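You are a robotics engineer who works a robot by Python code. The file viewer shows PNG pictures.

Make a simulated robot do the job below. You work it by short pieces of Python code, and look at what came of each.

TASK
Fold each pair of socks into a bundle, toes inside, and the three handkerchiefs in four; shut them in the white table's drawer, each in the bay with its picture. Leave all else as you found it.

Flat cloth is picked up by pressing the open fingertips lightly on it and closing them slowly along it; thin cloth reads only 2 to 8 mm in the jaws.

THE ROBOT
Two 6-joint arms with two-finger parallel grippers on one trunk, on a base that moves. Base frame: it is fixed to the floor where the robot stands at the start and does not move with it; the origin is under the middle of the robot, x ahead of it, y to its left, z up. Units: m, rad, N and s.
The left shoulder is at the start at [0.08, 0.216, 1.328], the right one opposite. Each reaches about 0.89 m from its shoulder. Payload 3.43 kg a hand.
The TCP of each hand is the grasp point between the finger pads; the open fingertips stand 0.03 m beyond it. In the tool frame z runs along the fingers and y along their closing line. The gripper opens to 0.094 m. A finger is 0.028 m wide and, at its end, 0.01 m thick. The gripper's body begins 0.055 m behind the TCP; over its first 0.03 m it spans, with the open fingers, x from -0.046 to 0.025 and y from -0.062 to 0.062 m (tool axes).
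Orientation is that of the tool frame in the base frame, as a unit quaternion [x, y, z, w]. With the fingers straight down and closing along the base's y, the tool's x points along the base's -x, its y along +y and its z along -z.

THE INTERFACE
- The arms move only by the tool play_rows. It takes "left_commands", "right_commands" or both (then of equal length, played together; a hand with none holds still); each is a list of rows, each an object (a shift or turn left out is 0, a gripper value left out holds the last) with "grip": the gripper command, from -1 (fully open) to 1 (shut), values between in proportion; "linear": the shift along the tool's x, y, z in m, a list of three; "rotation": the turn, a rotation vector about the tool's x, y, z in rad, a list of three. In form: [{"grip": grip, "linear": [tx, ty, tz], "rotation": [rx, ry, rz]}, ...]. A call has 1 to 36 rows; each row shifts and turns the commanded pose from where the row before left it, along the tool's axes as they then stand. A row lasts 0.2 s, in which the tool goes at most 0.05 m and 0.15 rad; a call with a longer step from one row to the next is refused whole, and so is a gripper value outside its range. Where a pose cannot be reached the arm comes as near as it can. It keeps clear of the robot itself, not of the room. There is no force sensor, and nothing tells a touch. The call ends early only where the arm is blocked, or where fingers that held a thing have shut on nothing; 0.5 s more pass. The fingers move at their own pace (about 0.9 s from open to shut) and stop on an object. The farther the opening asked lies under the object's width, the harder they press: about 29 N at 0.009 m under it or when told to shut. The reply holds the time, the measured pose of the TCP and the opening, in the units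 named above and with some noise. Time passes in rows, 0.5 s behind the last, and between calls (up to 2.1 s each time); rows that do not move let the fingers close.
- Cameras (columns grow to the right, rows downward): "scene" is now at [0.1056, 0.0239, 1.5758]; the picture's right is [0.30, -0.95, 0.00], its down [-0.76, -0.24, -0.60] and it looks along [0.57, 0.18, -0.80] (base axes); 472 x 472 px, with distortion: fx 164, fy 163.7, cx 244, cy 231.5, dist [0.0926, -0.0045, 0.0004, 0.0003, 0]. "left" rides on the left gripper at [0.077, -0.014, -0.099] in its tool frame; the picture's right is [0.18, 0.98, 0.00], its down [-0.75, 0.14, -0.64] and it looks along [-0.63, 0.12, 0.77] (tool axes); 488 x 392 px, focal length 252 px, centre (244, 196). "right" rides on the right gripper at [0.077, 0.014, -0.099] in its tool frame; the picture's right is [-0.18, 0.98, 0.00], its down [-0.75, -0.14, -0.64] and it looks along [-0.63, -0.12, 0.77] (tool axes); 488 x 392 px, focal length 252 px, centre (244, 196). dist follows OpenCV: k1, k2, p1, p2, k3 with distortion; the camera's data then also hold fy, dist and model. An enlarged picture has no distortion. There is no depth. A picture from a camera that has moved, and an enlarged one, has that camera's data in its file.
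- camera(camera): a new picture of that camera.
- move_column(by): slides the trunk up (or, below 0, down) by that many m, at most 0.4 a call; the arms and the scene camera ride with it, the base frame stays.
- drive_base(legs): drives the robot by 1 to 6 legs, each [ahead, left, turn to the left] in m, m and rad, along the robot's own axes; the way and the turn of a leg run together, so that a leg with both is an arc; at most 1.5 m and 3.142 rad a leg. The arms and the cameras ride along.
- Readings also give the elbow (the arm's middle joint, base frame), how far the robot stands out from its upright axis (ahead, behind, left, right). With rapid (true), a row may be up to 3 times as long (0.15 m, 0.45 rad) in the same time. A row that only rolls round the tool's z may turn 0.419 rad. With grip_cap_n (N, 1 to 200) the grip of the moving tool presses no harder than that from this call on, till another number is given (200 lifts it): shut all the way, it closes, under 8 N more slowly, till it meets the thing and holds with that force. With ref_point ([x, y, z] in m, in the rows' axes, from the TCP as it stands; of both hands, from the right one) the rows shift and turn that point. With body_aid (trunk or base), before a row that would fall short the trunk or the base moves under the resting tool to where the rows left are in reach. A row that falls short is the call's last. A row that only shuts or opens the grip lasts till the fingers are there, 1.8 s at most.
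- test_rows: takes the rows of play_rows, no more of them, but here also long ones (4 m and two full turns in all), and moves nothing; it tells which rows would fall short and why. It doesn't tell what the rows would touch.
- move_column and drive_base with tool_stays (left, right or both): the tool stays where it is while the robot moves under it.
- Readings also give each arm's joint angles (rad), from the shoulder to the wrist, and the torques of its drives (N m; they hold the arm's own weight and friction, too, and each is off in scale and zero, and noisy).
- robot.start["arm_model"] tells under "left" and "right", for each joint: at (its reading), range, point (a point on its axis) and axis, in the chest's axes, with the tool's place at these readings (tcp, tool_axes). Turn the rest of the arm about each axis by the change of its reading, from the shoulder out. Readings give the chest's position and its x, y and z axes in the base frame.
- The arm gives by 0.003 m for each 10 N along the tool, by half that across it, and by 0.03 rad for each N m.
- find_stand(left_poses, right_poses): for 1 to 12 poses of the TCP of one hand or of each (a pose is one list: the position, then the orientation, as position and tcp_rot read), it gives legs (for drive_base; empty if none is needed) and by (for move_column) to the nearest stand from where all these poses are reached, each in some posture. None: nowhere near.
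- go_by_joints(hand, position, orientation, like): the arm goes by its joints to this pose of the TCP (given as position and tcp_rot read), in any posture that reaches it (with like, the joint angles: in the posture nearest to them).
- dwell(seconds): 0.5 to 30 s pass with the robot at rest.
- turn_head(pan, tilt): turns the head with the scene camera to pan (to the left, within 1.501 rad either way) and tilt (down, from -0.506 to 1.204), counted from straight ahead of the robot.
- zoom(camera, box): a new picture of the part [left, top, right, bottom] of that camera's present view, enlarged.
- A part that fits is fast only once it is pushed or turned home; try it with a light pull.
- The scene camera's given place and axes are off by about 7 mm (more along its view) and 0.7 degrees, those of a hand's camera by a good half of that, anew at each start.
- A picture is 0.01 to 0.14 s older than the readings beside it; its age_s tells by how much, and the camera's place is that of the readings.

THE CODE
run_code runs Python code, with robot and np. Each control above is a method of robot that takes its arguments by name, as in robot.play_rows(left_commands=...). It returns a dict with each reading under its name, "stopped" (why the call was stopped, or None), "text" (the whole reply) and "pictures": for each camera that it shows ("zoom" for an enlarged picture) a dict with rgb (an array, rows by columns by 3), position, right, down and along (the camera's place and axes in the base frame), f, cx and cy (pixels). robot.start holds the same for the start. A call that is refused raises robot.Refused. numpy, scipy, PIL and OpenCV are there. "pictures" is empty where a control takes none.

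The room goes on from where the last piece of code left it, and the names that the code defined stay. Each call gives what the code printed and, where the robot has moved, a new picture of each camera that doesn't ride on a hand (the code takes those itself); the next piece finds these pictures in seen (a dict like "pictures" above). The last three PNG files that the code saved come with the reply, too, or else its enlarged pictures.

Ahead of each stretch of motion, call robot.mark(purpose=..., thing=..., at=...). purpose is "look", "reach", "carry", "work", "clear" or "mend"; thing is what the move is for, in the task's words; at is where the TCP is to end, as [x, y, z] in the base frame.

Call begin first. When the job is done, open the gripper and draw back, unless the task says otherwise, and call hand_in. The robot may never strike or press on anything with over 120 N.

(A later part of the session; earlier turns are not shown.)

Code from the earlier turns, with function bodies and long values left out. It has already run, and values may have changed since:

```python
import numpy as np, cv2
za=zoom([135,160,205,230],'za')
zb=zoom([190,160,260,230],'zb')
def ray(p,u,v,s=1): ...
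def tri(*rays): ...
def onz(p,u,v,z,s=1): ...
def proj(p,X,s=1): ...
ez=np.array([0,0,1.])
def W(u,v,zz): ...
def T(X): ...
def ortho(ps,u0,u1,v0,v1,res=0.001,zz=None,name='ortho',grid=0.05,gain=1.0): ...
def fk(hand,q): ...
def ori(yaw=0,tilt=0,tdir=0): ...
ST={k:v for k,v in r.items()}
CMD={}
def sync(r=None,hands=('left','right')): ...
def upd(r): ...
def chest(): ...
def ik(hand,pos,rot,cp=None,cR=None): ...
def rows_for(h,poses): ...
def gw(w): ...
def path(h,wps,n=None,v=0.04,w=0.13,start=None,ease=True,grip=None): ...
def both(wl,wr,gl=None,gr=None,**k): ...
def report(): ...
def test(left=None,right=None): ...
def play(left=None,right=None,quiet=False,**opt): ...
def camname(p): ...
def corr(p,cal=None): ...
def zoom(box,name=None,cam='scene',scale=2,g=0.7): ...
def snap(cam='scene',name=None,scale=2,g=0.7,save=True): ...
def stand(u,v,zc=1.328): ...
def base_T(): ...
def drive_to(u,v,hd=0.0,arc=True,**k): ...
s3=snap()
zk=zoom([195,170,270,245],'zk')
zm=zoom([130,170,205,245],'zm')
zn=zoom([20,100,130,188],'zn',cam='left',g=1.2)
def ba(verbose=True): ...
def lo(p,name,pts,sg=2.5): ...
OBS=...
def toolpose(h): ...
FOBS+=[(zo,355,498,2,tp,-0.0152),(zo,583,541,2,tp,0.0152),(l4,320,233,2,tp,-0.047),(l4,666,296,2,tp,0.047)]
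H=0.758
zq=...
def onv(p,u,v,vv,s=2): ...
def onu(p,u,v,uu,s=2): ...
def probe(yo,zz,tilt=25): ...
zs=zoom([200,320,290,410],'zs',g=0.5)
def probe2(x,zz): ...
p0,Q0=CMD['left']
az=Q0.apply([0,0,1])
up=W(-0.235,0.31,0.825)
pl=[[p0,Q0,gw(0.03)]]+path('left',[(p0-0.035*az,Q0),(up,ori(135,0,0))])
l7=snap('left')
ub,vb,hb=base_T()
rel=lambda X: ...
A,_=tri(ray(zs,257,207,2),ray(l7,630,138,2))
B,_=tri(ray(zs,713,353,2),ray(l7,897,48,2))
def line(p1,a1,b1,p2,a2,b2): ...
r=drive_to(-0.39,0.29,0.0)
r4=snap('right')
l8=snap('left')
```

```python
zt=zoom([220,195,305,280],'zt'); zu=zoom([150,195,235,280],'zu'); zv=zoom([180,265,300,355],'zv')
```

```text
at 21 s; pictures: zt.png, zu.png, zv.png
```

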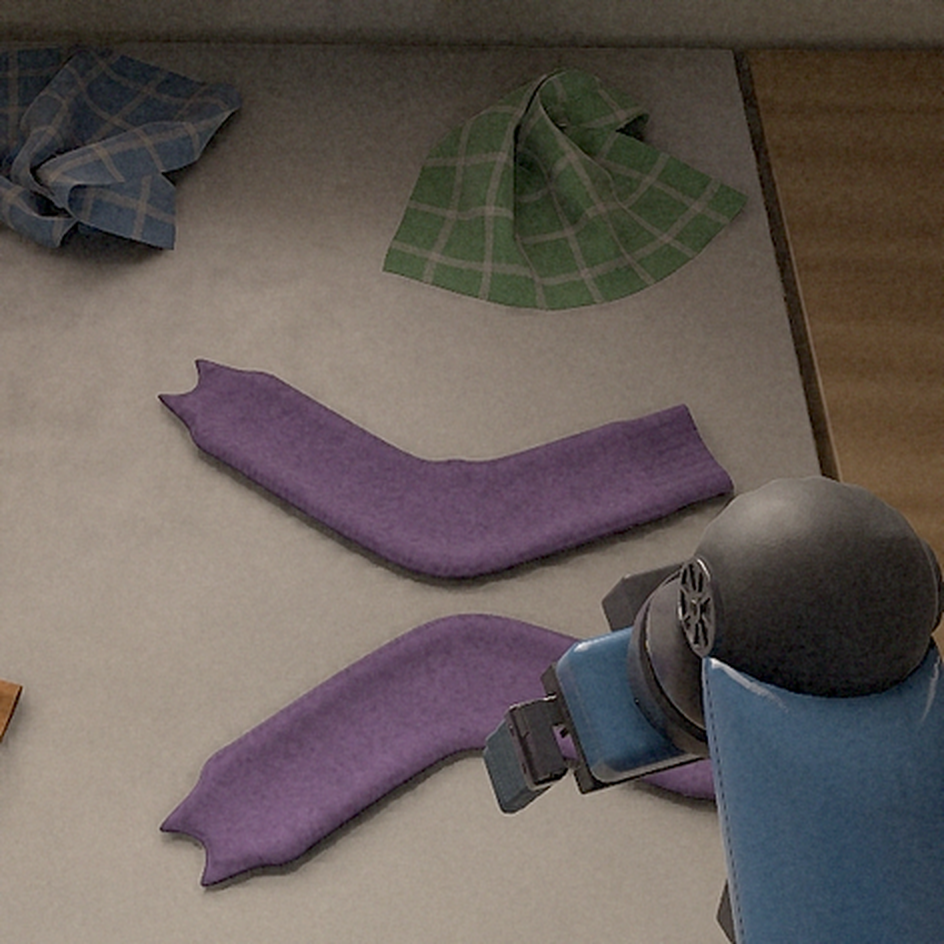

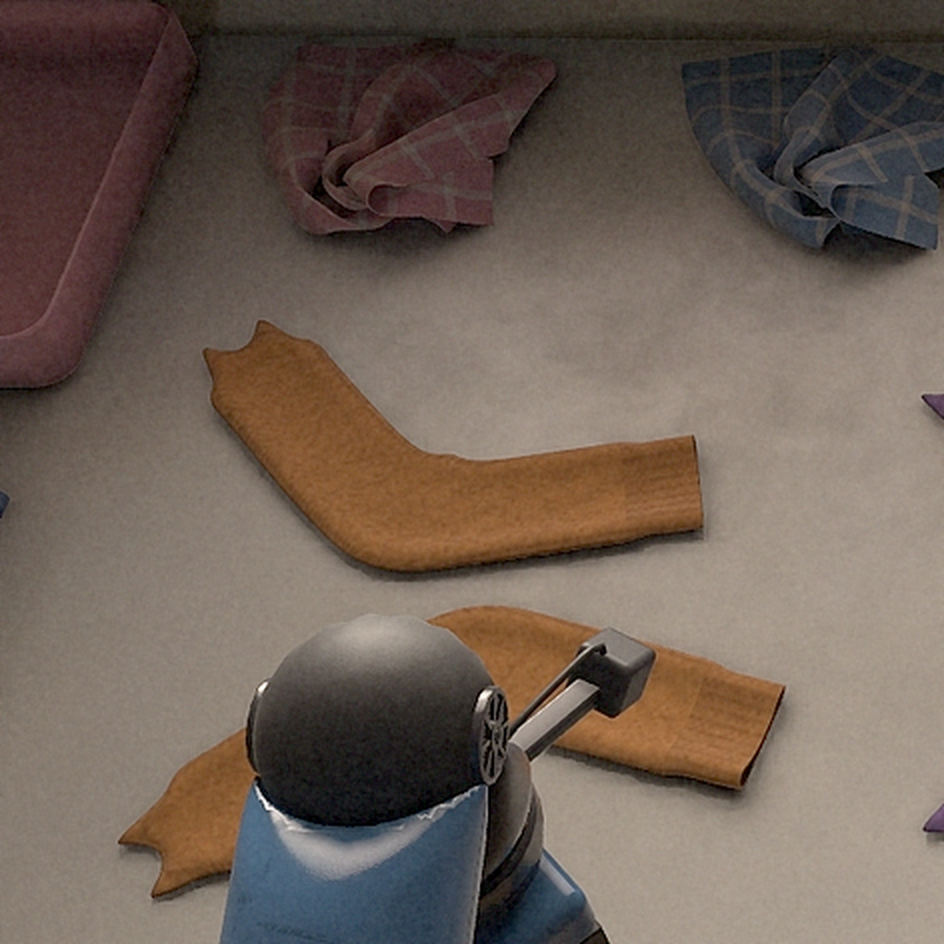

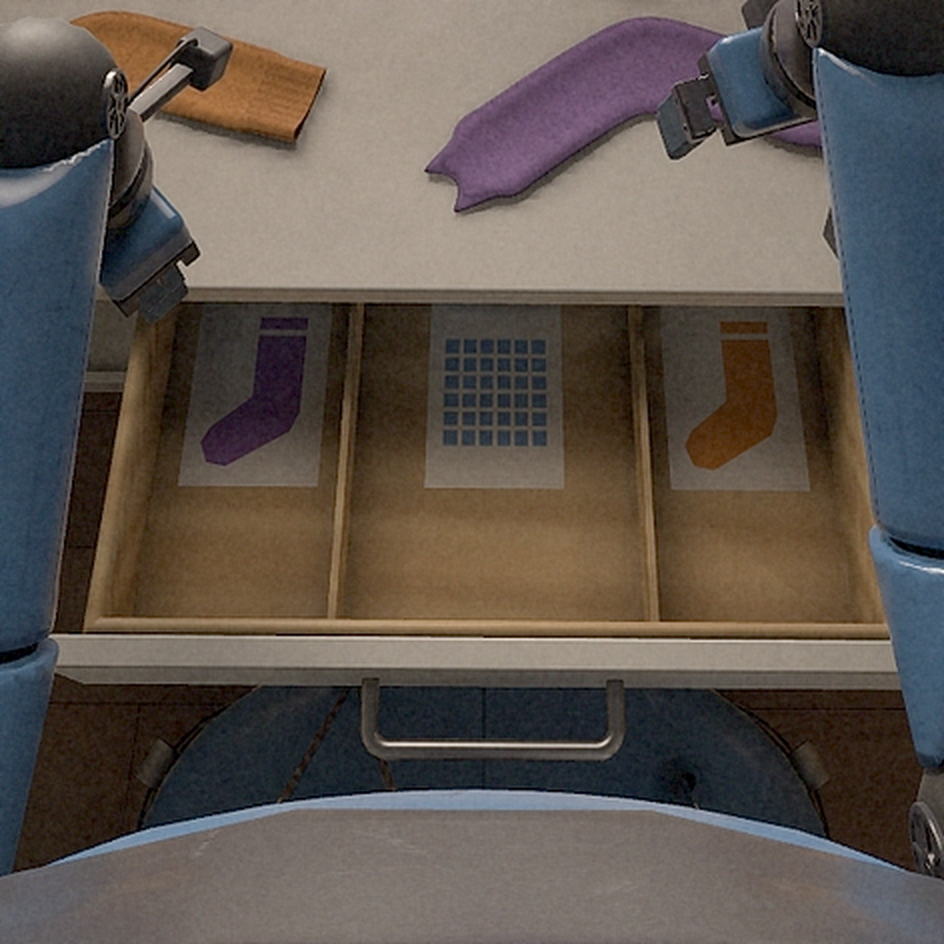

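```python
OBS+=[(zt,202,885,2,'pt1',2),(zt,160,829,2,'pt2',2),(zt,159,396,2,'pt3',2),(zt,383,270,2,'g1',2),(zt,174,249,2,'b1',2),
 (zu,204,351,2,'ot3',2),(zu,152,896,2,'otoe',2),(zu,682,65,2,'b2',3),(l8,56,399,2,'otoe',2),
 (r4,929,131,2,'pt1',2),(r4,921,200,2,'pt2',2),
 (r4,233,264,2,'pc1',2),(zk,748,698,2,'pc1',2),(zb,770,660,2,'pc1',2),
 (r4,341,459,2,'pc2',2),(zk,679,430,2,'pc2',2),(zt,685,406,2,'pc2',2),(zb,711,423,2,'pc2',2),
 (r4,931,322,2,'oc1',3),(zu,785,686,2,'oc1',2),(zm,783,678,2,'oc1',2),(za,758,641,2,'oc1',2),(zn,368,612,2,'oc1',8),
 (l8,871,119,2,'card2',2),(zv,425,488,2,'card2',2),(zq,338,425,2,'card2',2),
 (l8,726,200,2,'card1',2),(zv,318,487,2,'card1',2),(l7,18,130,2,'card0',2),(zq,124,425,2,'card0',2),(zv,178,486,2,'card0',2),
 (l8,835,333,2,'div',3),(zv,332,617,2,'div',3),(l7,273,170,2,'div',4)]
lo(l8,'edge',[(0,545),(845,0)]); lo(zv,'edge',[(200,286),(830,292)])
tp=toolpose('right'); FOBS+=[(r4,314,304,2,tp,-0.047),(r4,641,248,2,tp,0.047)]
PT,Hh,yw=ba()
base_map=ortho([corr(zk),corr(zm)],0.0,0.62,-0.02,0.85,res=0.0007,zz=H+0.008,gain=1.3)
```

```text
scene deg [ 0.8233  0.3076 -0.4714] mm [ 3.0041 -2.642   8.1572]
left deg [-0.0157  0.1493 -0.2725] mm [-0.8364  0.5365  5.5164]
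right deg [ 0.0464  0.2124 -0.1755] mm [ 2.8207  0.079  -0.6916]
H 0.7579668408235631 +- 0.001033337139115037 yaw 7.721906503887397e-05 xf 0.01422404172426701 cost 18.378994342399775 n 205 max 1.6466771423857178
bar [-0.0352  0.6885] +- [0.0022 0.0026]
edge [-0.0001  0.7579] +- [0.0009 0.0008]
gap [-0.0021  0.7359] +- [0.0018 0.0014]
b1 [0.4392 0.3432 0.758 ] +- [0.0046 0.0027 0.0047]
b2 [0.5899 0.5105 0.7606] +- [0.0083 0.0061 0.0076]
card0 [-0.0925  0.4928  0.6495] +- [0.0011 0.0021 0.0033]
card1 [-0.093   0.4035  0.6477] +- [0.0011 0.0011 0.0028]
card2 [-0.0926  0.334   0.6487] +- [0.0009 0.001  0.002 ]
div [-0.173   0.3839  0.6906] +- [0.0012 0.0011 0.0023]
g1 [0.4226 0.2208 0.7597] +- [0.0024 0.0015 0.0021]
hl [-0.0009  0.3596  0.686 ] +- [0.0028 0.0033 0.004 ]
hr [-0.0014  0.2188  0.6877] +- [0.0028 0.0021 0.0029]
oc1 [0.1476 0.4066 0.7645] +- [0.0011 0.0012 0.0011]
ot3 [0.3534 0.7475 0.7639] +- [0.0023 0.0028 0.0028]
otoe [0.0401 0.6861 0.7607] +- [0.0009 0.001  0.0012]
pc1 [0.1402 0.0297 0.7607] +- [0.0036 0.001  0.004 ]
pc2 [0.3207 0.0604 0.7677] +- [0.0031 0.0012 0.003 ]
pt1 [0.0487 0.3158 0.7605] +- [0.0008 0.0009 0.0008]
pt2 [0.0757 0.3362 0.7622] +- [0.0008 0.0009 0.0008]
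pt3 [0.3267 0.3472 0.7635] +- [0.0024 0.0017 0.0026]
at 21 s; pictures: ortho.png
```

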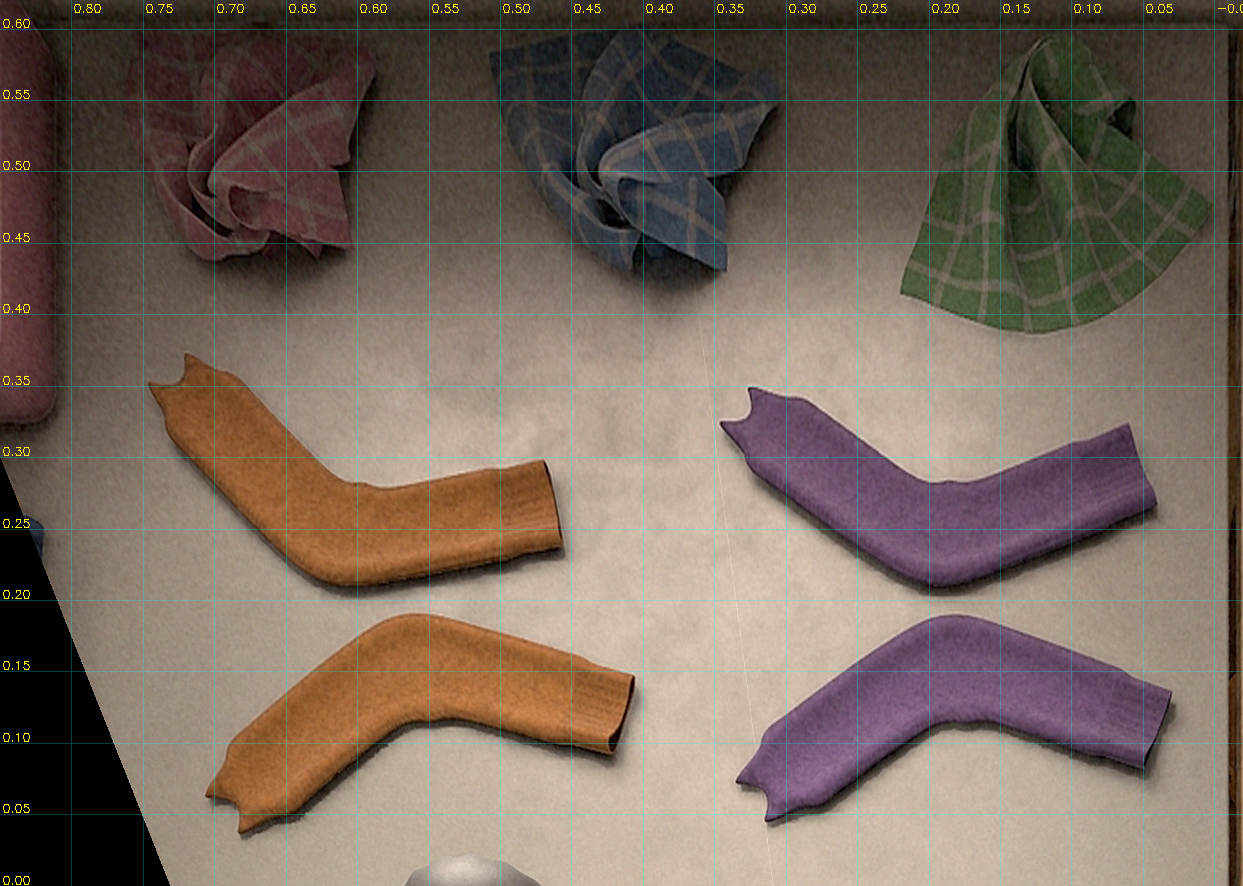

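```python
def ori2(yaw,fwd=0,side=0,ax=0):
    """yaw, then lean the fingers by fwd toward azimuth ax and by side toward ax+90"""
    return ori(0,side,ax+90)*ori(0).inv()*ori(yaw,fwd,ax)
def tip(u,v,h,Q):
    """TCP pose with the fingertips' middle at (u,v,H+h)"""
    return (W(u,v,H+h)-0.03*Q.apply([0,0,1]),Q)
def low(Q,w):
    """how far the lowest fingertip corner is under the tips' middle"""
    return max(-Q.apply([sx*0.014,sy*(w/2+0.01),0])[2] for sx in(-1,1) for sy in (-1,1))
def chk(h,ps,every=1):
    for i,x in enumerate(ps):
        if i%every==0 or i==len(ps)-1:
            s=ik(h,x[0],x[1]); print(i,T(x[0]).round(3),s['q'][[0,1,3,4,5,6]].round(2),round(s['d'],3),'el',T(s['elbow']).round(2))
Qg=ori2(19,6,0,19)
G=tip(0.2895,0.0635,0.003+low(Qg,0.036),Qg)
wps=[G,tip(0.27,0.14,0.14,ori2(60,15,10)),tip(0.20,0.27,0.27,ori2(120,22,28)),tip(0.12,0.33,0.29,ori2(174,18,42,-6)),tip(0.12,0.22,0.18,ori2(172,12,42,-8)),tip(0.118,0.07,0.02,ori2(165,0,42,-15))]
chk('right',wps)
```

```text
0 [0.287 0.062 0.792] [ 0.04  0.71  0.72 -0.04 -1.33  0.38] 0.663 el [-0.04  0.07  1.08]
1 [0.262 0.135 0.927] [-0.04  0.51  1.46 -0.16 -1.7   0.94] 0.557 el [-0.1   0.09  1.03]
2 [0.189 0.257 1.053] [-0.21  0.43  1.96 -0.37 -1.86  1.58] 0.442 el [-0.13  0.12  1.01]
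3 [0.109 0.312 1.069] [-0.31  0.27  2.2  -0.48 -1.79  2.32] 0.375 el [-0.18  0.12  0.99]
4 [0.111 0.201 0.96 ] [ 0.01  0.09  2.04 -0.68 -1.71  2.68] 0.419 el [-0.24  0.08  0.97]
5 [0.113 0.051 0.8  ] [ 0.4   0.17  1.44 -0.73 -1.69 -3.07] 0.56 el [-0.22  0.04  0.98]
at 21 s; pictures: none, as the robot has not moved
```

```python
hov=(G[0]+0.03*ez,Qg)
pr=path('right',[hov],grip=gw(0.036))+path('right',[G],start=hov,v=0.012)
robot.mark(purpose='reach',thing="purple sock",at=list(G[0]))
play(right=pr)
r5=snap('right')
def torq(h,n=6):
    return np.mean([robot.test_rows(**{h+'_commands':[{}]}).get(h+'_joint torques',ST[h+'_joint torques']) for _ in range(1)],0)
zw=zoom([130,60,370,253],'zw',cam='right')
```

```text
left T [-0.007   0.4991  0.8248] err mm [ 0.8  1.1 -0.5] rot 0.003 w 0.0298 q [-0.038, -0.134, 0.0, 2.028, 0.002, -1.894, 2.402] tq [-0.8, 5.81, -0.11, 6.38, -0.03, 0.02, 0.06]
right T [0.2876 0.0633 0.7933] err mm [1.1 0.8 1. ] rot 0.002 w 0.0356 q [0.044, 0.712, 0.0, 0.717, 0.04, -1.333, -0.375] tq [-0.04, 16.54, -0.11, 5.1, 0.06, 0.3, 0.04]
t 23.4 chest [-0.3874  0.2938  1.3281] hd 0.004 stopped None
at 23 s; pictures: scene, right.png, zw.png
```

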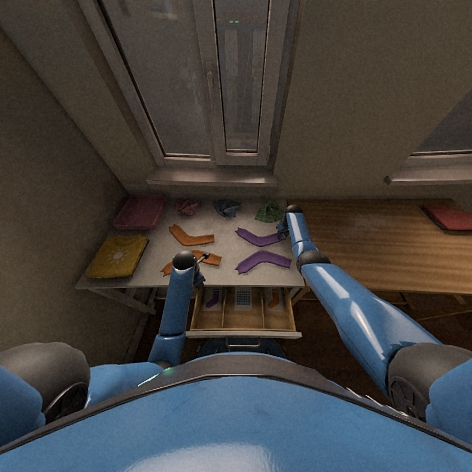

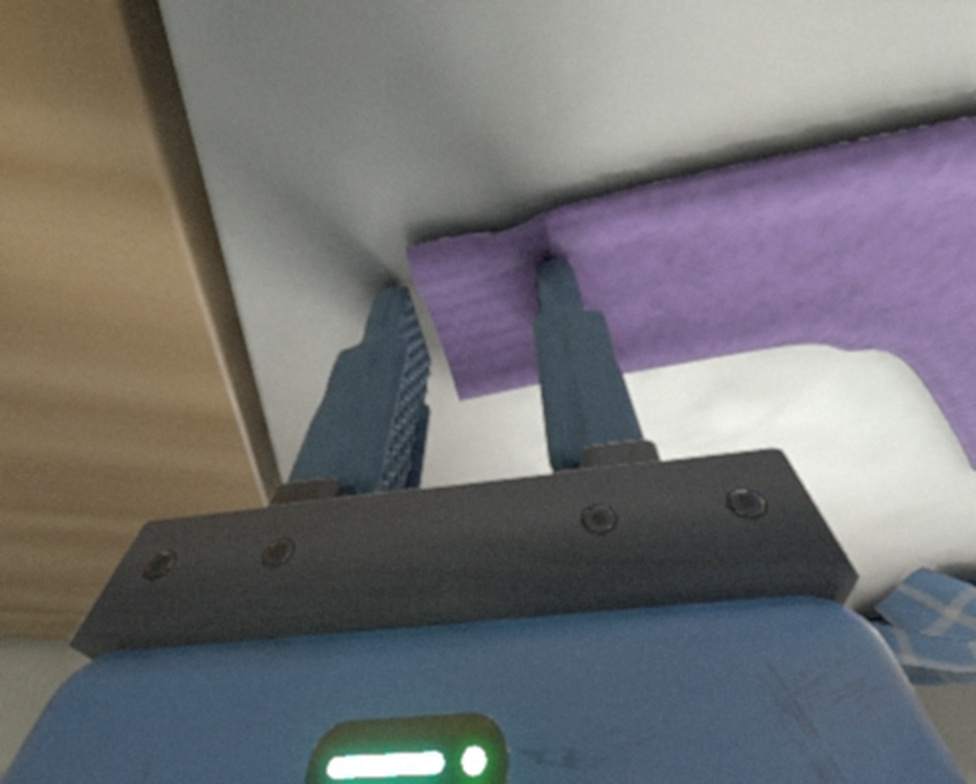

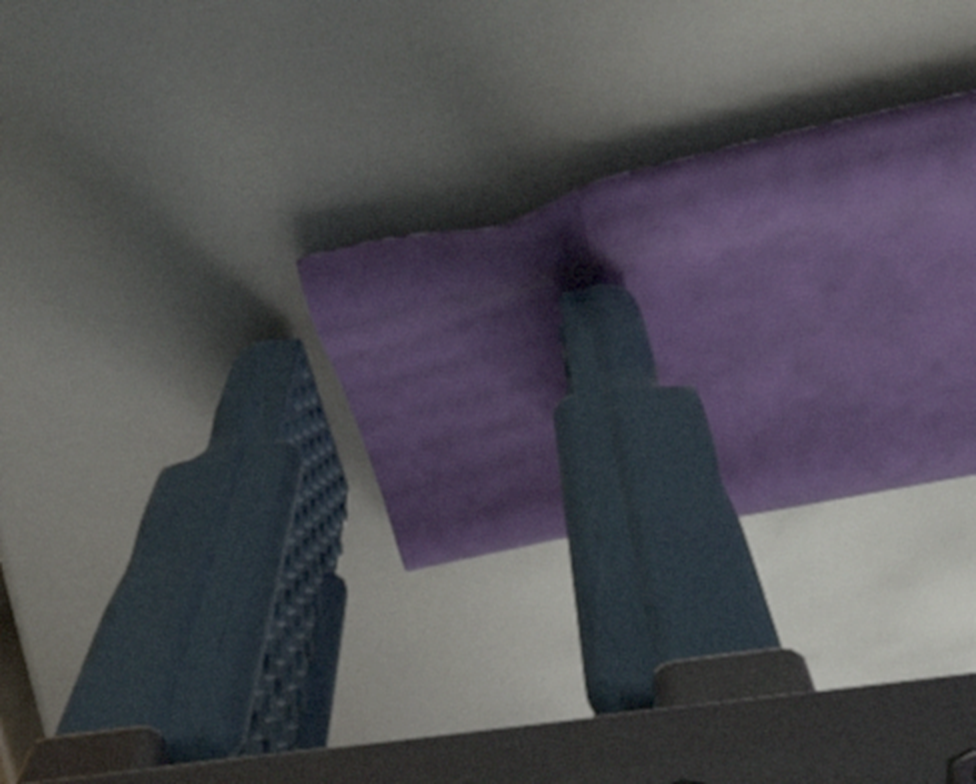

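```python
def closing(h,w0,step=0.008,pose=None):
    p,Q=pose or CMD[h]
    ws=list(np.arange(w0-step,0.012,-step))
    return [[p,Q,gw(w)] for w in ws]+[[p,Q,1.0]]
play(right=closing('right',0.036))
zw=zoom([130,60,370,253],'zw',cam='right')
zx=zoom([225,195,310,280],'zx')
```

```text
left T [-0.007   0.4991  0.8248] err mm [ 0.8  1.1 -0.5] rot 0.003 w 0.0298 q [-0.038, -0.134, 0.0, 2.028, 0.002, -1.894, 2.402] tq [-0.89, 5.83, -0.09, 6.49, -0.05, -0.01, 0.05]
right T [0.2879 0.0639 0.7931] err mm [1.4 1.4 0.8] rot 0.005 w 0.0036 q [0.042, 0.716, 0.0, 0.712, 0.037, -1.332, -0.372] tq [0.25, 15.91, -0.17, 4.36, -0.06, 0.3, 0.03]
t 29.5 chest [-0.3873  0.2939  1.328 ] hd 0.004 stopped None
at 30 s; pictures: scene, zw.png, zx.png
```

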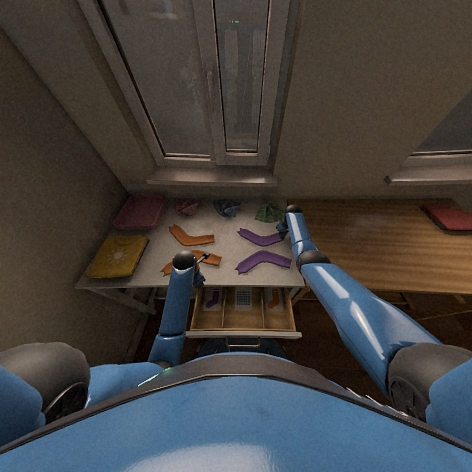

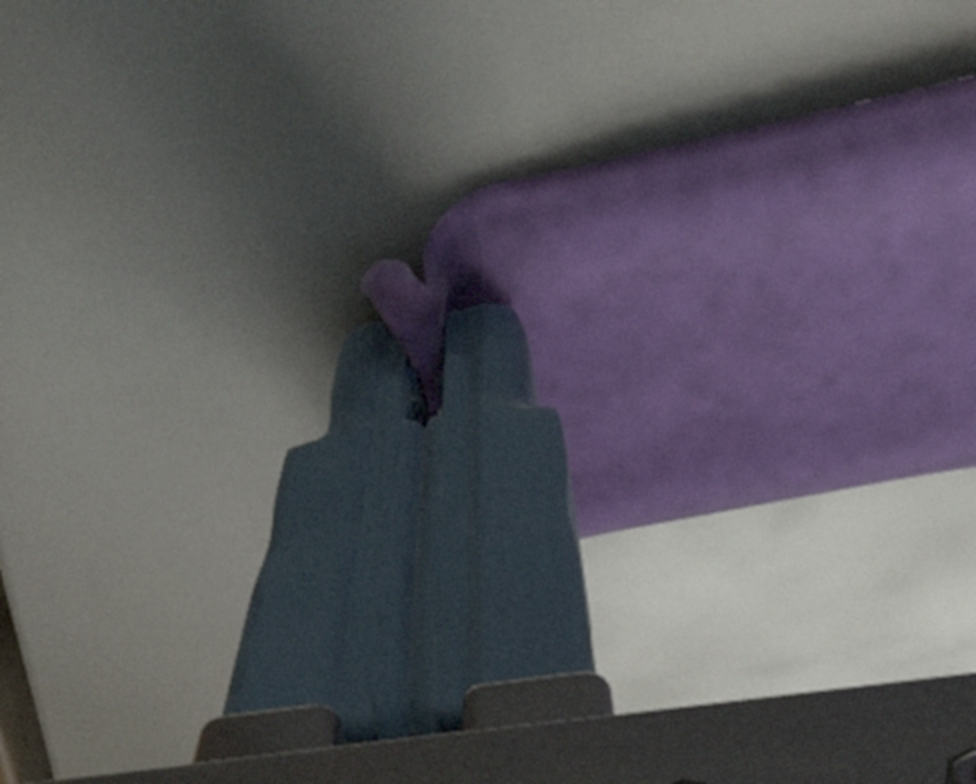

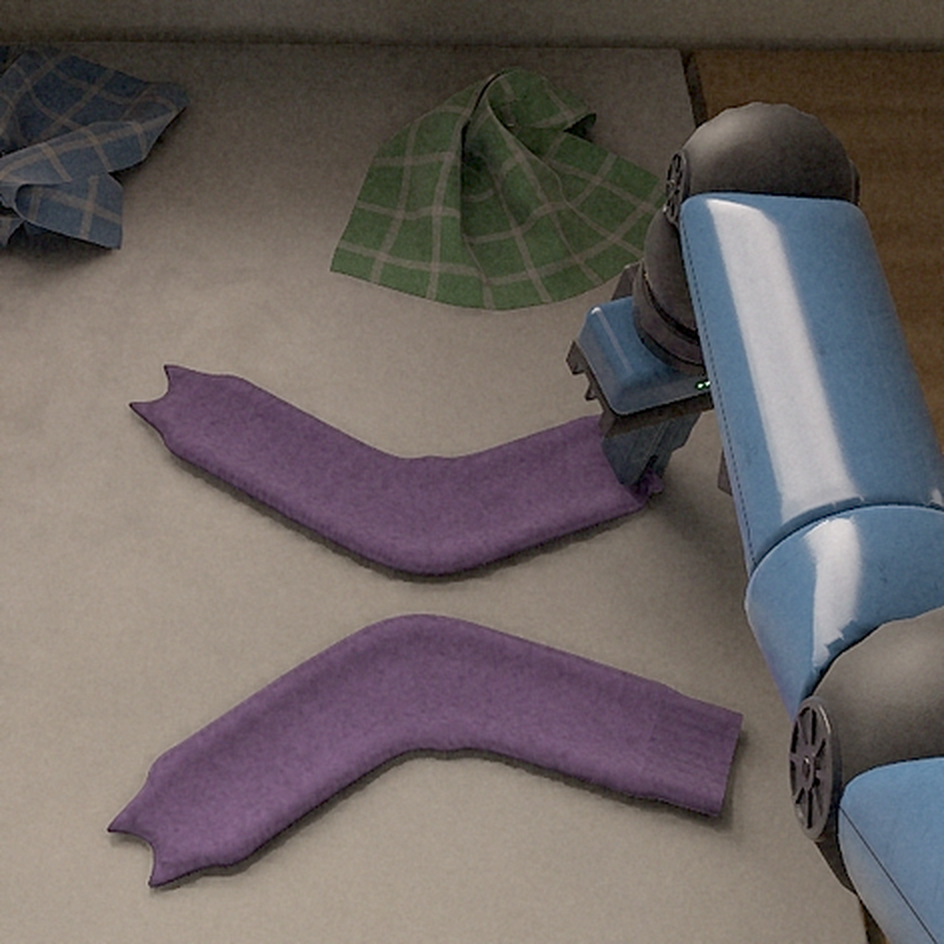

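```python
wps=[tip(0.288,0.085,0.06,ori2(22,8,0,19)),tip(0.285,0.17,0.17,ori2(50,15,10)),tip(0.24,0.28,0.28,ori2(115,22,28)),tip(0.115,0.33,0.305,ori2(174,16,42,-6))]
pr=path('right',wps,v=0.035,w=0.13); print(len(pr))
t=test(right=pr)
if 'every row' in t['text']:
    robot.mark(purpose='carry',thing="purple sock",at=list(wps[-1][0]))
    play(right=pr)
    zx=zoom([180,190,310,320],'zx'); r6=snap('right')
```

```text
23
TEST: every row is in reach
left T [-0.0068  0.499   0.8247] err mm [ 1.1  1.  -0.6] rot 0.003 w 0.0298 q [-0.038, -0.134, 0.0, 2.028, 0.002, -1.894, 2.402] tq [-0.86, 5.57, -0.08, 6.55, -0.06, 0.0, 0.05]
right T [0.1059 0.3129 1.0845] err mm [1.1 1.2 0.1] rot 0.002 w 0.0036 q [-0.305, 0.307, 0.0, 2.217, 0.52, -1.861, -2.293] tq [0.07, 10.89, -0.11, 3.72, 0.38, 0.94, 0.04]
t 34.6 chest [-0.3869  0.2937  1.328 ] hd 0.004 stopped None
at 35 s; pictures: scene, zx.png, right.png
```

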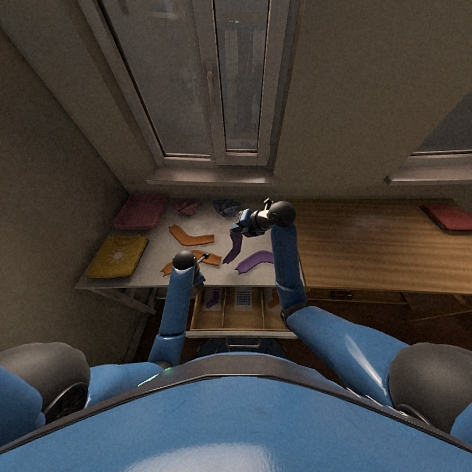

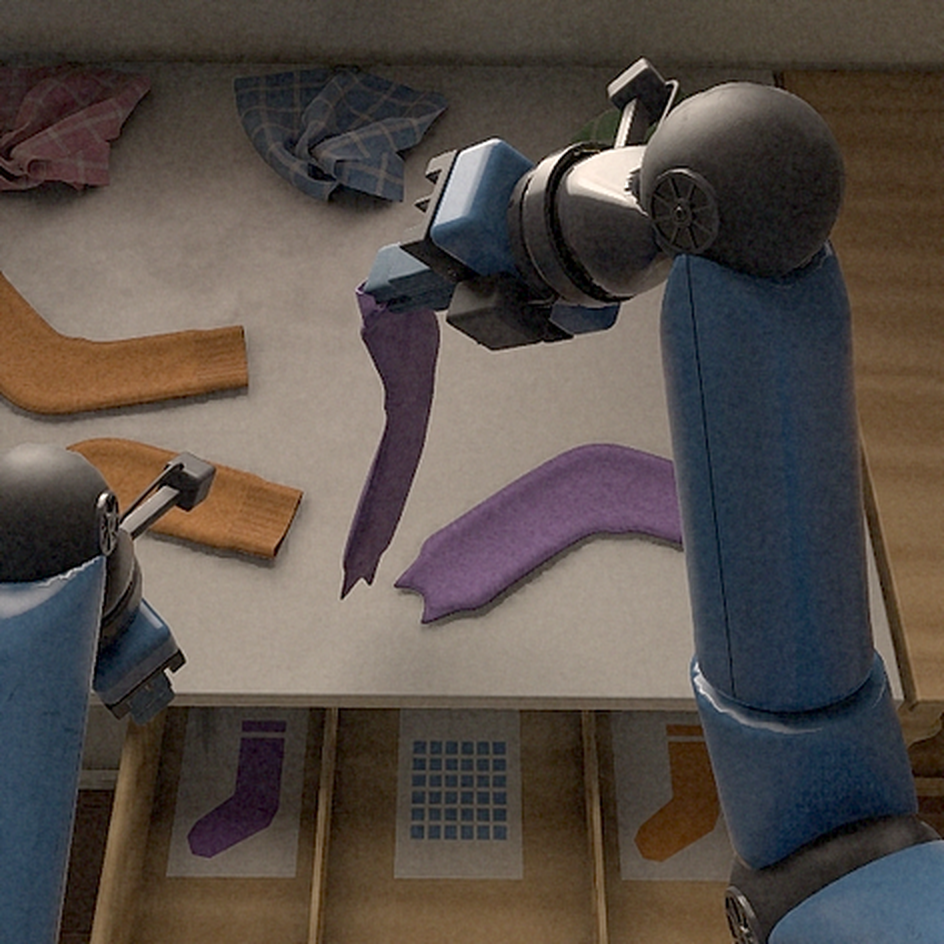

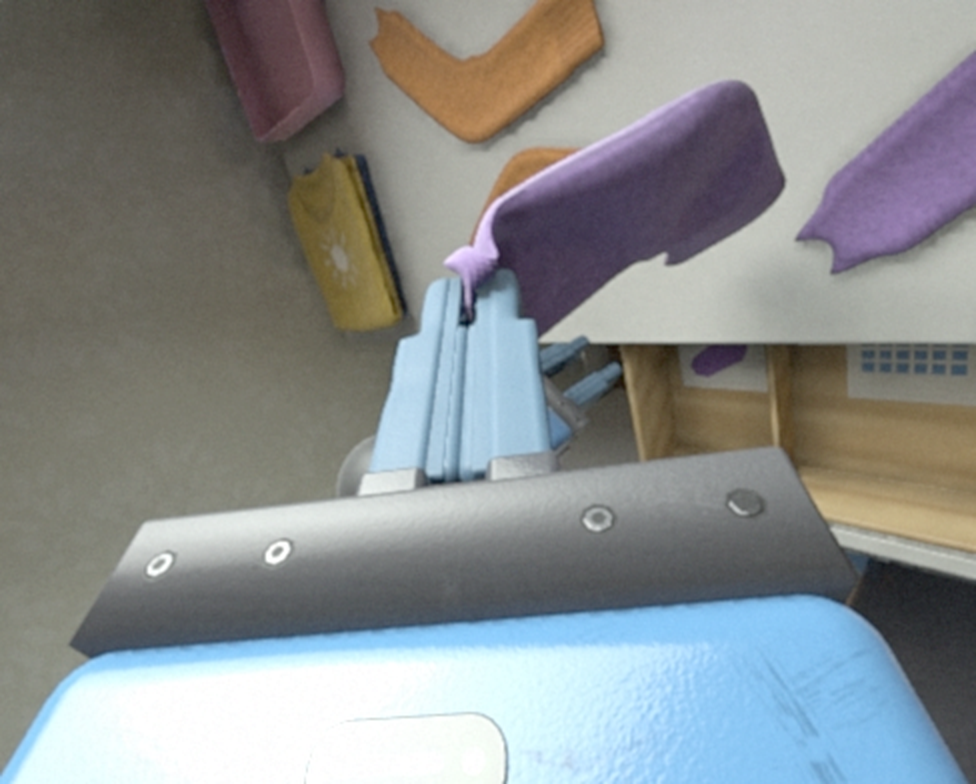

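```python
for q in [(342,598),(372,585)]:
    X,e=tri(ray(zx,*q,2),ray(r6,668,264,2)); print(q,T(X),e)
for zz in (0.79,0.80,0.81,0.82): print(zz,T(onz(zx,342,598,zz,2)),T(onz(zx,372,585,zz,2)))
X,e=tri(ray(zx,437,320,2),ray(r6,742,84,2)); print('heel',T(X),e)
zy=zoom([250,20,420,157],'zy',cam='right')
```

```text
(342, 598) [0.0645 0.3868 0.8032] [0.022879745296074727, 0.022879745296074557]
(372, 585) [0.0664 0.3687 0.8291] [0.027641039547180238, 0.027641039547180096]
0.79 [0.0542 0.3698 0.79  ] [0.0638 0.35   0.79  ]
0.8 [0.05   0.3688 0.8   ] [0.0595 0.3492 0.8   ]
0.81 [0.0458 0.3678 0.81  ] [0.0551 0.3485 0.81  ]
0.82 [0.0416 0.3668 0.82  ] [0.0508 0.3477 0.82  ]
heel [0.1655 0.2997 0.9517] [0.007765928346651901, 0.007765928346651866]
at 37 s; pictures: zy.png
```

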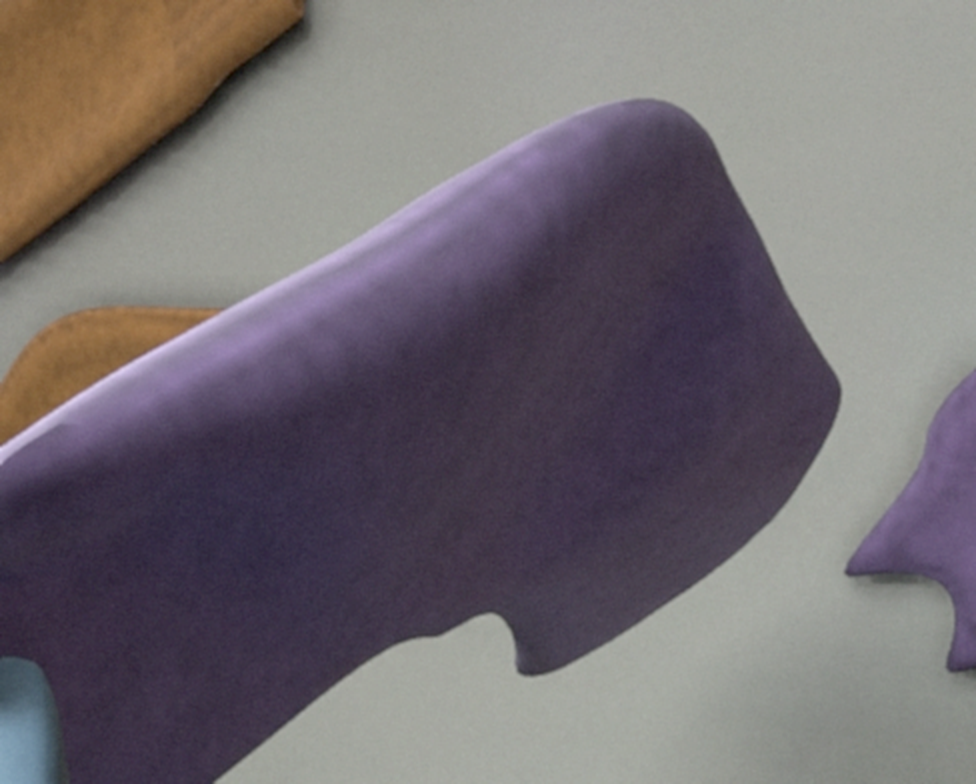

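```python
zx=zoom([205,205,285,285],'zx'); r6=snap('right'); print(zx['age_s'],r6['age_s'])
```

```text
0.021 0.046
at 38 s; pictures: zx.png, right.png
```

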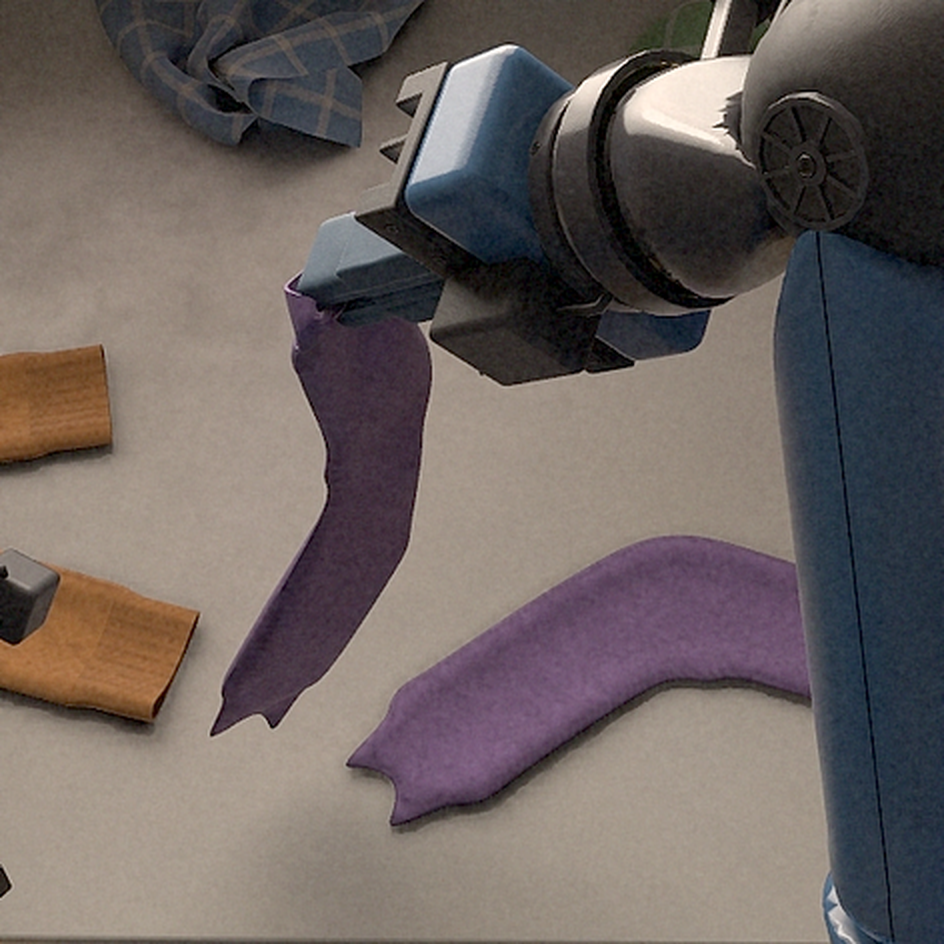

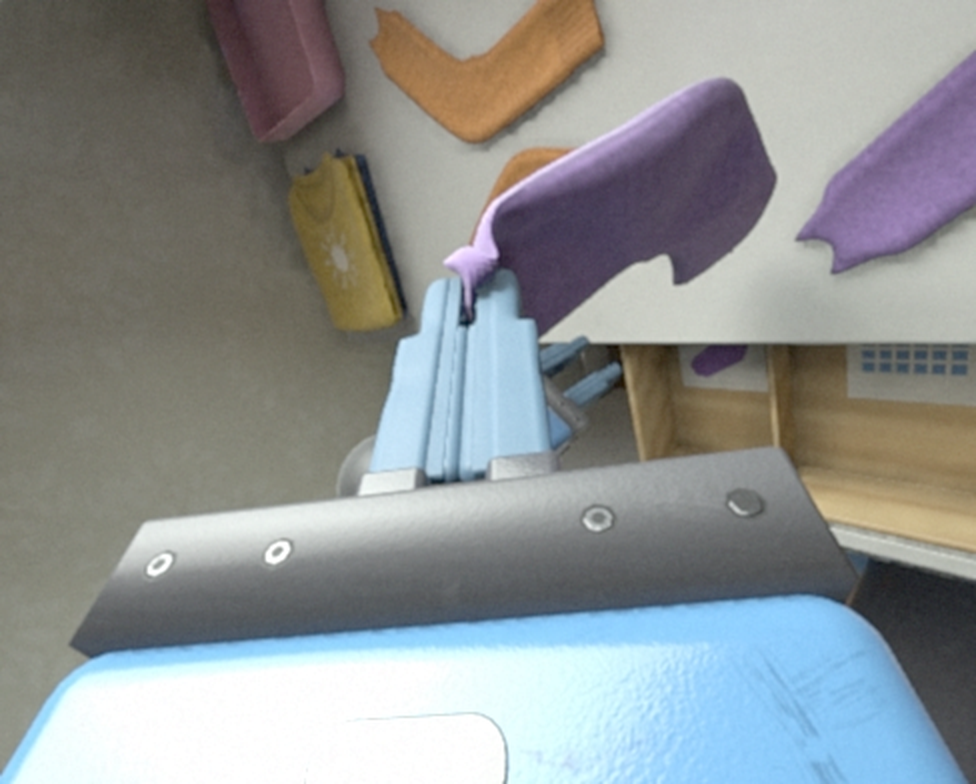

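```python
for q in [(210,736),(274,728)]:
    X,e=tri(ray(zx,*q,2),ray(r6,675,284,2)); print(q,T(X),e)
for zz in (0.79,0.80,0.81,0.82): print(zz,T(onz(zx,210,736,zz,2)),T(onz(zx,274,728,zz,2)))
X,e=tri(ray(zx,410,540,2),ray(r6,776,178,2)); print('sole kink',T(X),e)
X,e=tri(ray(zx,428,340,2),ray(r6,735,82,2)); print('heel',T(X),e)
```

```text
(210, 736) [0.0634 0.392  0.8219] [0.003079401240023064, 0.0030794012400234016]
(274, 728) [0.0639 0.3717 0.843 ] [0.01255078909851362, 0.012550789098513673]
0.79 [0.0757 0.3935 0.79  ] [0.0797 0.3664 0.79  ]
0.8 [0.0713 0.3922 0.8   ] [0.0752 0.3654 0.8   ]
0.81 [0.0668 0.3909 0.81  ] [0.0707 0.3645 0.81  ]
0.82 [0.0623 0.3896 0.82  ] [0.0661 0.3635 0.82  ]
sole kink [0.124  0.3082 0.8755] [0.00025567683083272877, 0.00025567683083297526]
heel [0.165  0.2977 0.9539] [0.004104106963761835, 0.004104106963761684]
at 38 s; pictures: none, as the robot has not moved
```

```python
wps=[tip(0.108,0.287,0.265,ori2(184,14,40,0)),tip(0.111,0.225,0.218,ori2(183,12,36,0)),tip(0.116,0.15,0.145,ori2(174,8,28,-8))]
pr=path('right',wps,v=0.02,w=0.08); print(len(pr)); chk('right',wps)
t=test(right=pr)
if 'every row' in t['text']:
    robot.mark(purpose='carry',thing="purple sock",at=list(tip(0.118,0.068,0.02,ori(162))[0]))
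    play(right=pr)
    zx=zoom([215,210,305,300],'zx'); r6=snap('right')
```

```text
13
0 [0.101 0.268 1.045] [-0.17  0.24  2.17 -0.65 -1.9   2.57] 0.385 el [-0.18  0.1   0.99]
1 [0.105 0.208 1.   ] [-0.03  0.19  2.1  -0.65 -1.93  2.74] 0.404 el [-0.2   0.08  0.98]
2 [0.11  0.137 0.929] [ 0.09  0.14  1.99 -0.5  -1.89  2.87] 0.435 el [-0.22  0.07  0.97]
TEST: every row is in reach
left T [-0.0068  0.499   0.8247] err mm [ 1.   1.1 -0.6] rot 0.003 w 0.0298 q [-0.038, -0.134, 0.0, 2.028, 0.002, -1.894, 2.402] tq [-0.87, 5.84, -0.12, 6.49, -0.05, 0.0, 0.05]
right T [0.111  0.1381 0.9285] err mm [ 1.1  1.3 -0.7] rot 0.005 w 0.0036 q [0.086, 0.14, 0.0, 1.979, 0.501, -1.894, -2.866] tq [0.31, 9.18, -0.07, 5.4, 0.48, 0.39, 0.07]
t 41.4 chest [-0.387   0.2939  1.328 ] hd 0.004 stopped None
at 42 s; pictures: scene, zx.png, right.png
```

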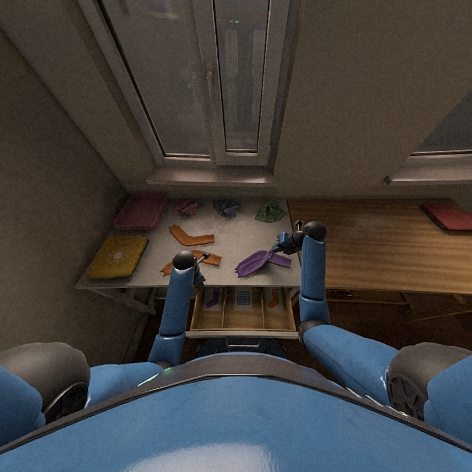

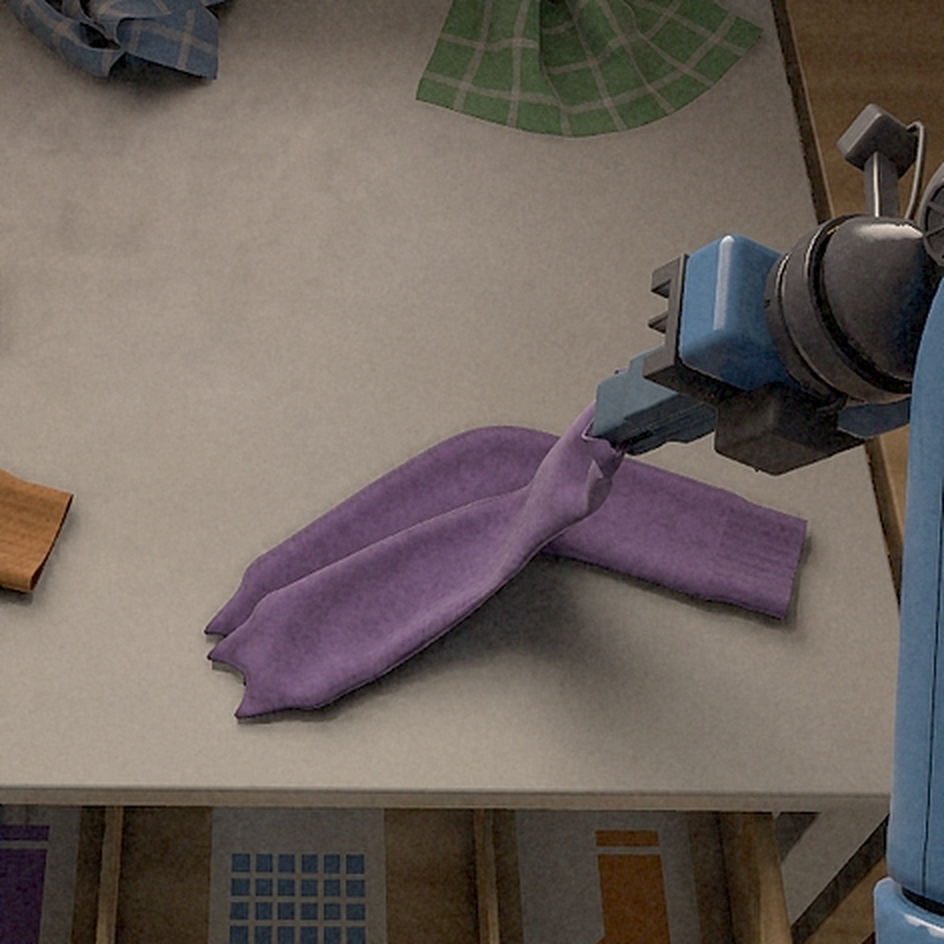

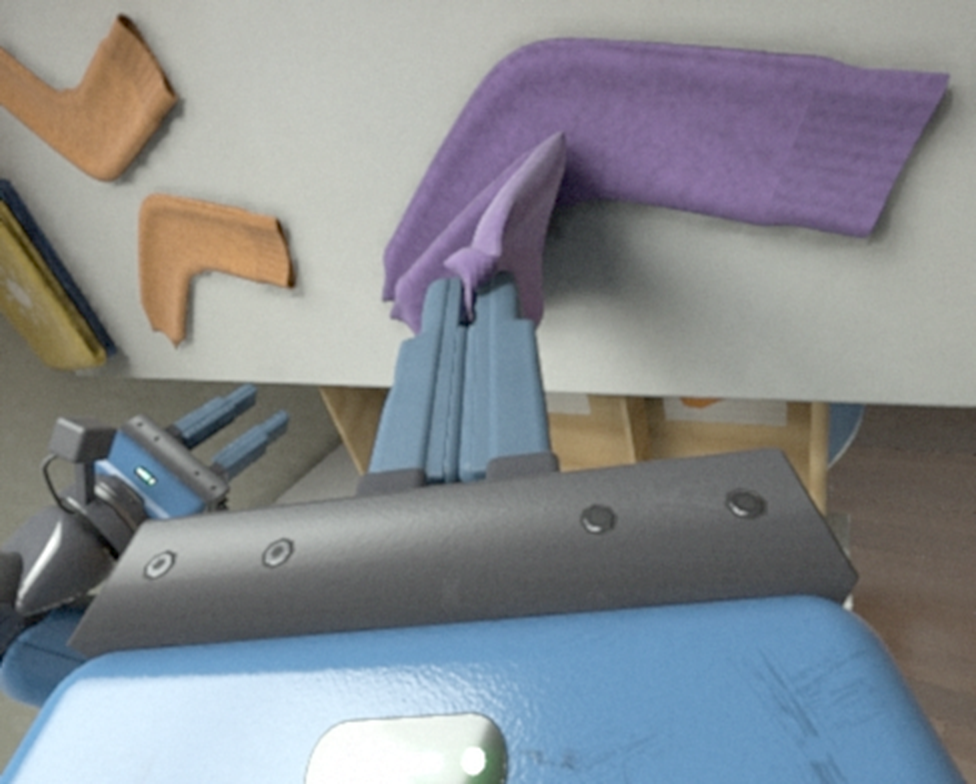

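```python
wps=[tip(0.155,0.125,0.11,ori2(172,8,24,-10)),tip(0.152,0.09,0.06,ori2(166,4,14,-15)),tip(0.124,0.069,0.022,ori2(162,0,8,-18))]
pr=path('right',wps,v=0.018,w=0.08); print(len(pr)); chk('right',wps)
t=test(right=pr)
if 'every row' in t['text']:
    play(right=pr)
    zx=zoom([215,210,305,300],'zx'); r6=snap('right')
```

```text
11
0 [0.149 0.114 0.895] [ 0.1   0.21  1.8  -0.41 -1.8   2.94] 0.483 el [-0.2   0.07  0.98]
1 [0.148 0.084 0.847] [ 0.1   0.22  1.66 -0.23 -1.77  2.92] 0.514 el [-0.19  0.07  0.98]
2 [0.123 0.065 0.81 ] [ 0.1   0.19  1.6  -0.14 -1.76  2.9 ] 0.527 el [-0.2   0.07  0.98]
TEST: every row is in reach
left T [-0.0067  0.4991  0.8246] err mm [ 1.1  1.1 -0.7] rot 0.003 w 0.0298 q [-0.038, -0.134, 0.0, 2.028, 0.002, -1.894, 2.402] tq [-0.79, 5.79, -0.11, 6.48, -0.04, -0.01, 0.05]
right T [0.124  0.066  0.8098] err mm [1.3 1.  0.1] rot 0.006 w 0.0034 q [0.096, 0.194, 0.0, 1.599, 0.134, -1.763, -2.892] tq [-0.23, 10.18, 0.19, 5.36, 0.03, 0.12, 0.0]
t 44.2 chest [-0.3868  0.2939  1.328 ] hd 0.004 stopped None
at 44 s; pictures: scene, zx.png, right.png
```

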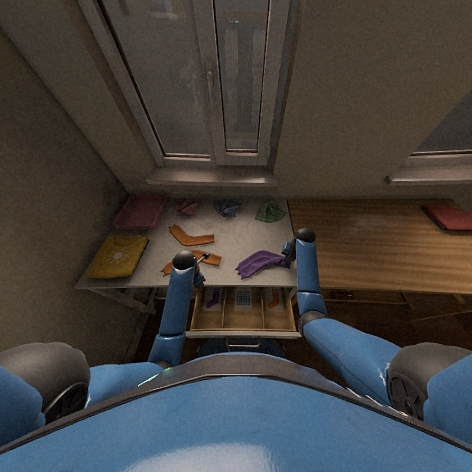

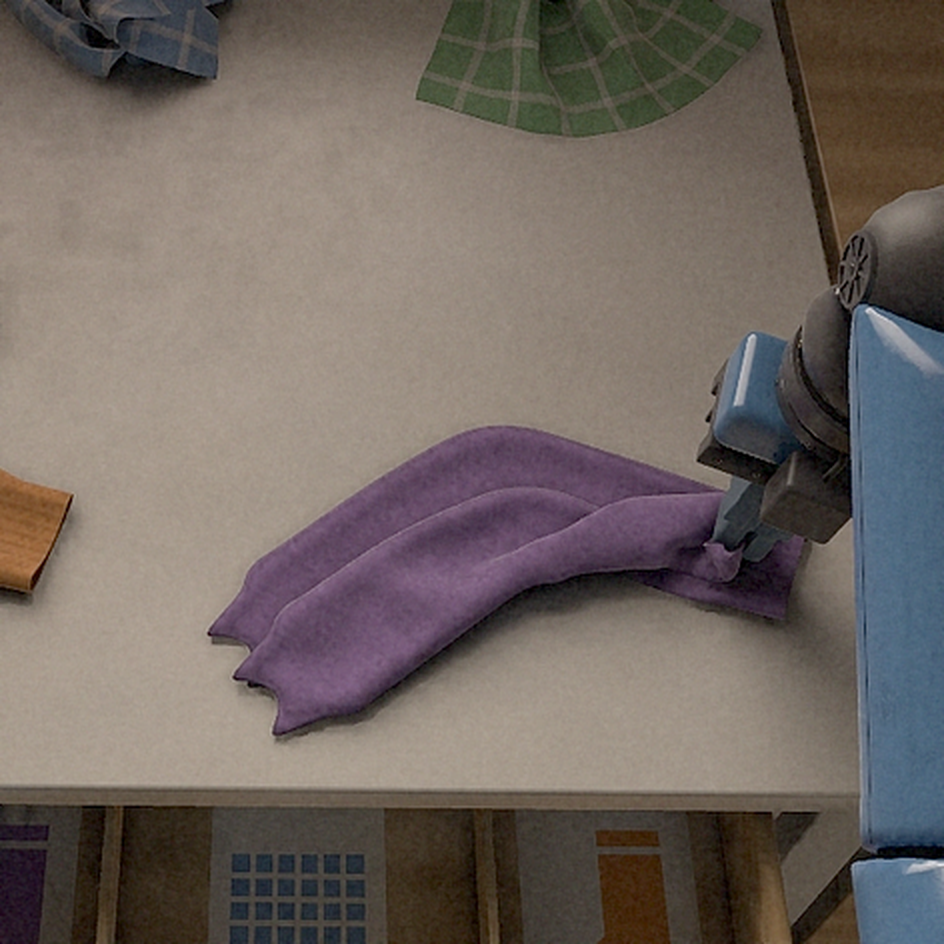

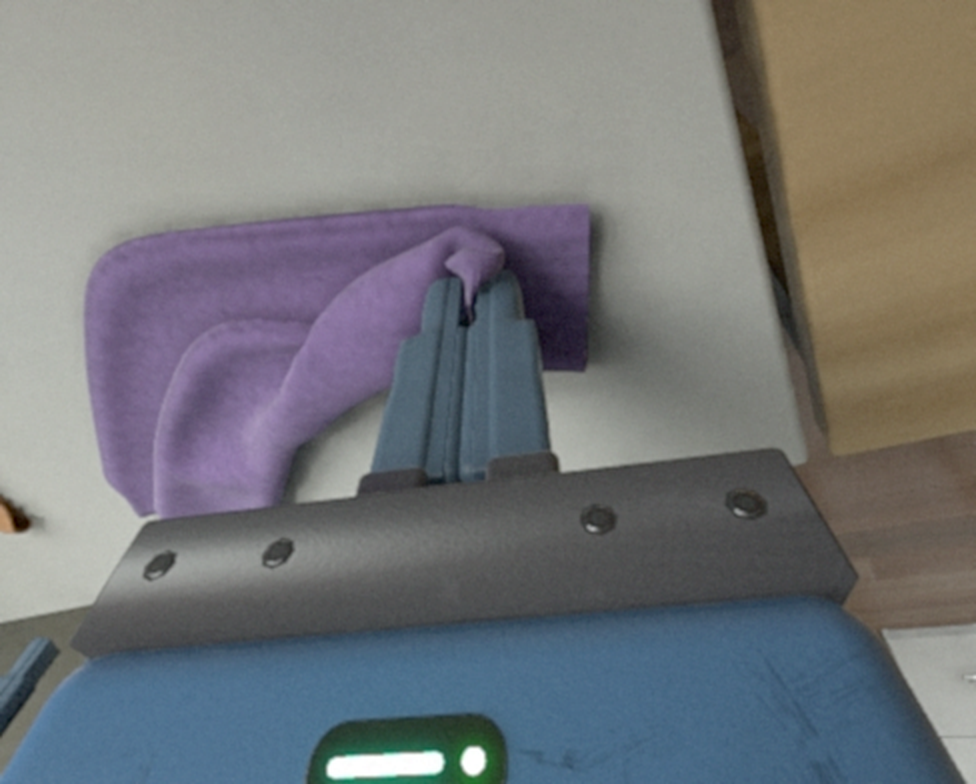

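```python
a=tip(0.118,0.062,0.017,ori2(162,0,6,-18))
pr=path('right',[a]); pr+=[[a[0],a[1],gw(0.04)]]
e=tip(0.125,0.06,0.11,ori2(150,0,0))
pr+=path('right',[tip(0.107,0.028,0.024,ori2(162,0,4,-18)),tip(0.105,0.02,0.06,ori2(160,0,0)),e],start=a,v=0.025,grip=None)
robot.mark(purpose='clear',thing="purple sock",at=list(e[0]))
play(right=pr)
zx=zoom([215,215,305,305],'zx'); r6=snap('right')
_=ortho([zx,],0.0,0.25,-0.02,0.40,res=0.0004,zz=H+0.012,gain=1.3,grid=0.025)
```

```text
left T [-0.0069  0.4988  0.8248] err mm [ 0.9  0.9 -0.5] rot 0.003 w 0.0298 q [-0.038, -0.134, 0.0, 2.028, 0.002, -1.894, 2.402] tq [-0.78, 5.74, -0.04, 6.5, -0.05, 0.0, 0.06]
right T [0.1184 0.0433 0.8827] err mm [ -6.6 -16.7 -15.3] rot 0.048 w 0.0404 q [0.086, 0.241, 0.0, 1.773, -0.003, -2.011, -2.747] tq [-0.26, 10.0, -0.25, 4.93, 0.01, 0.22, 0.0]
t 51.2 chest [-0.3871  0.2935  1.328 ] hd 0.004 stopped None
at 51 s; pictures: scene, zx.png, right.png, ortho.png
```

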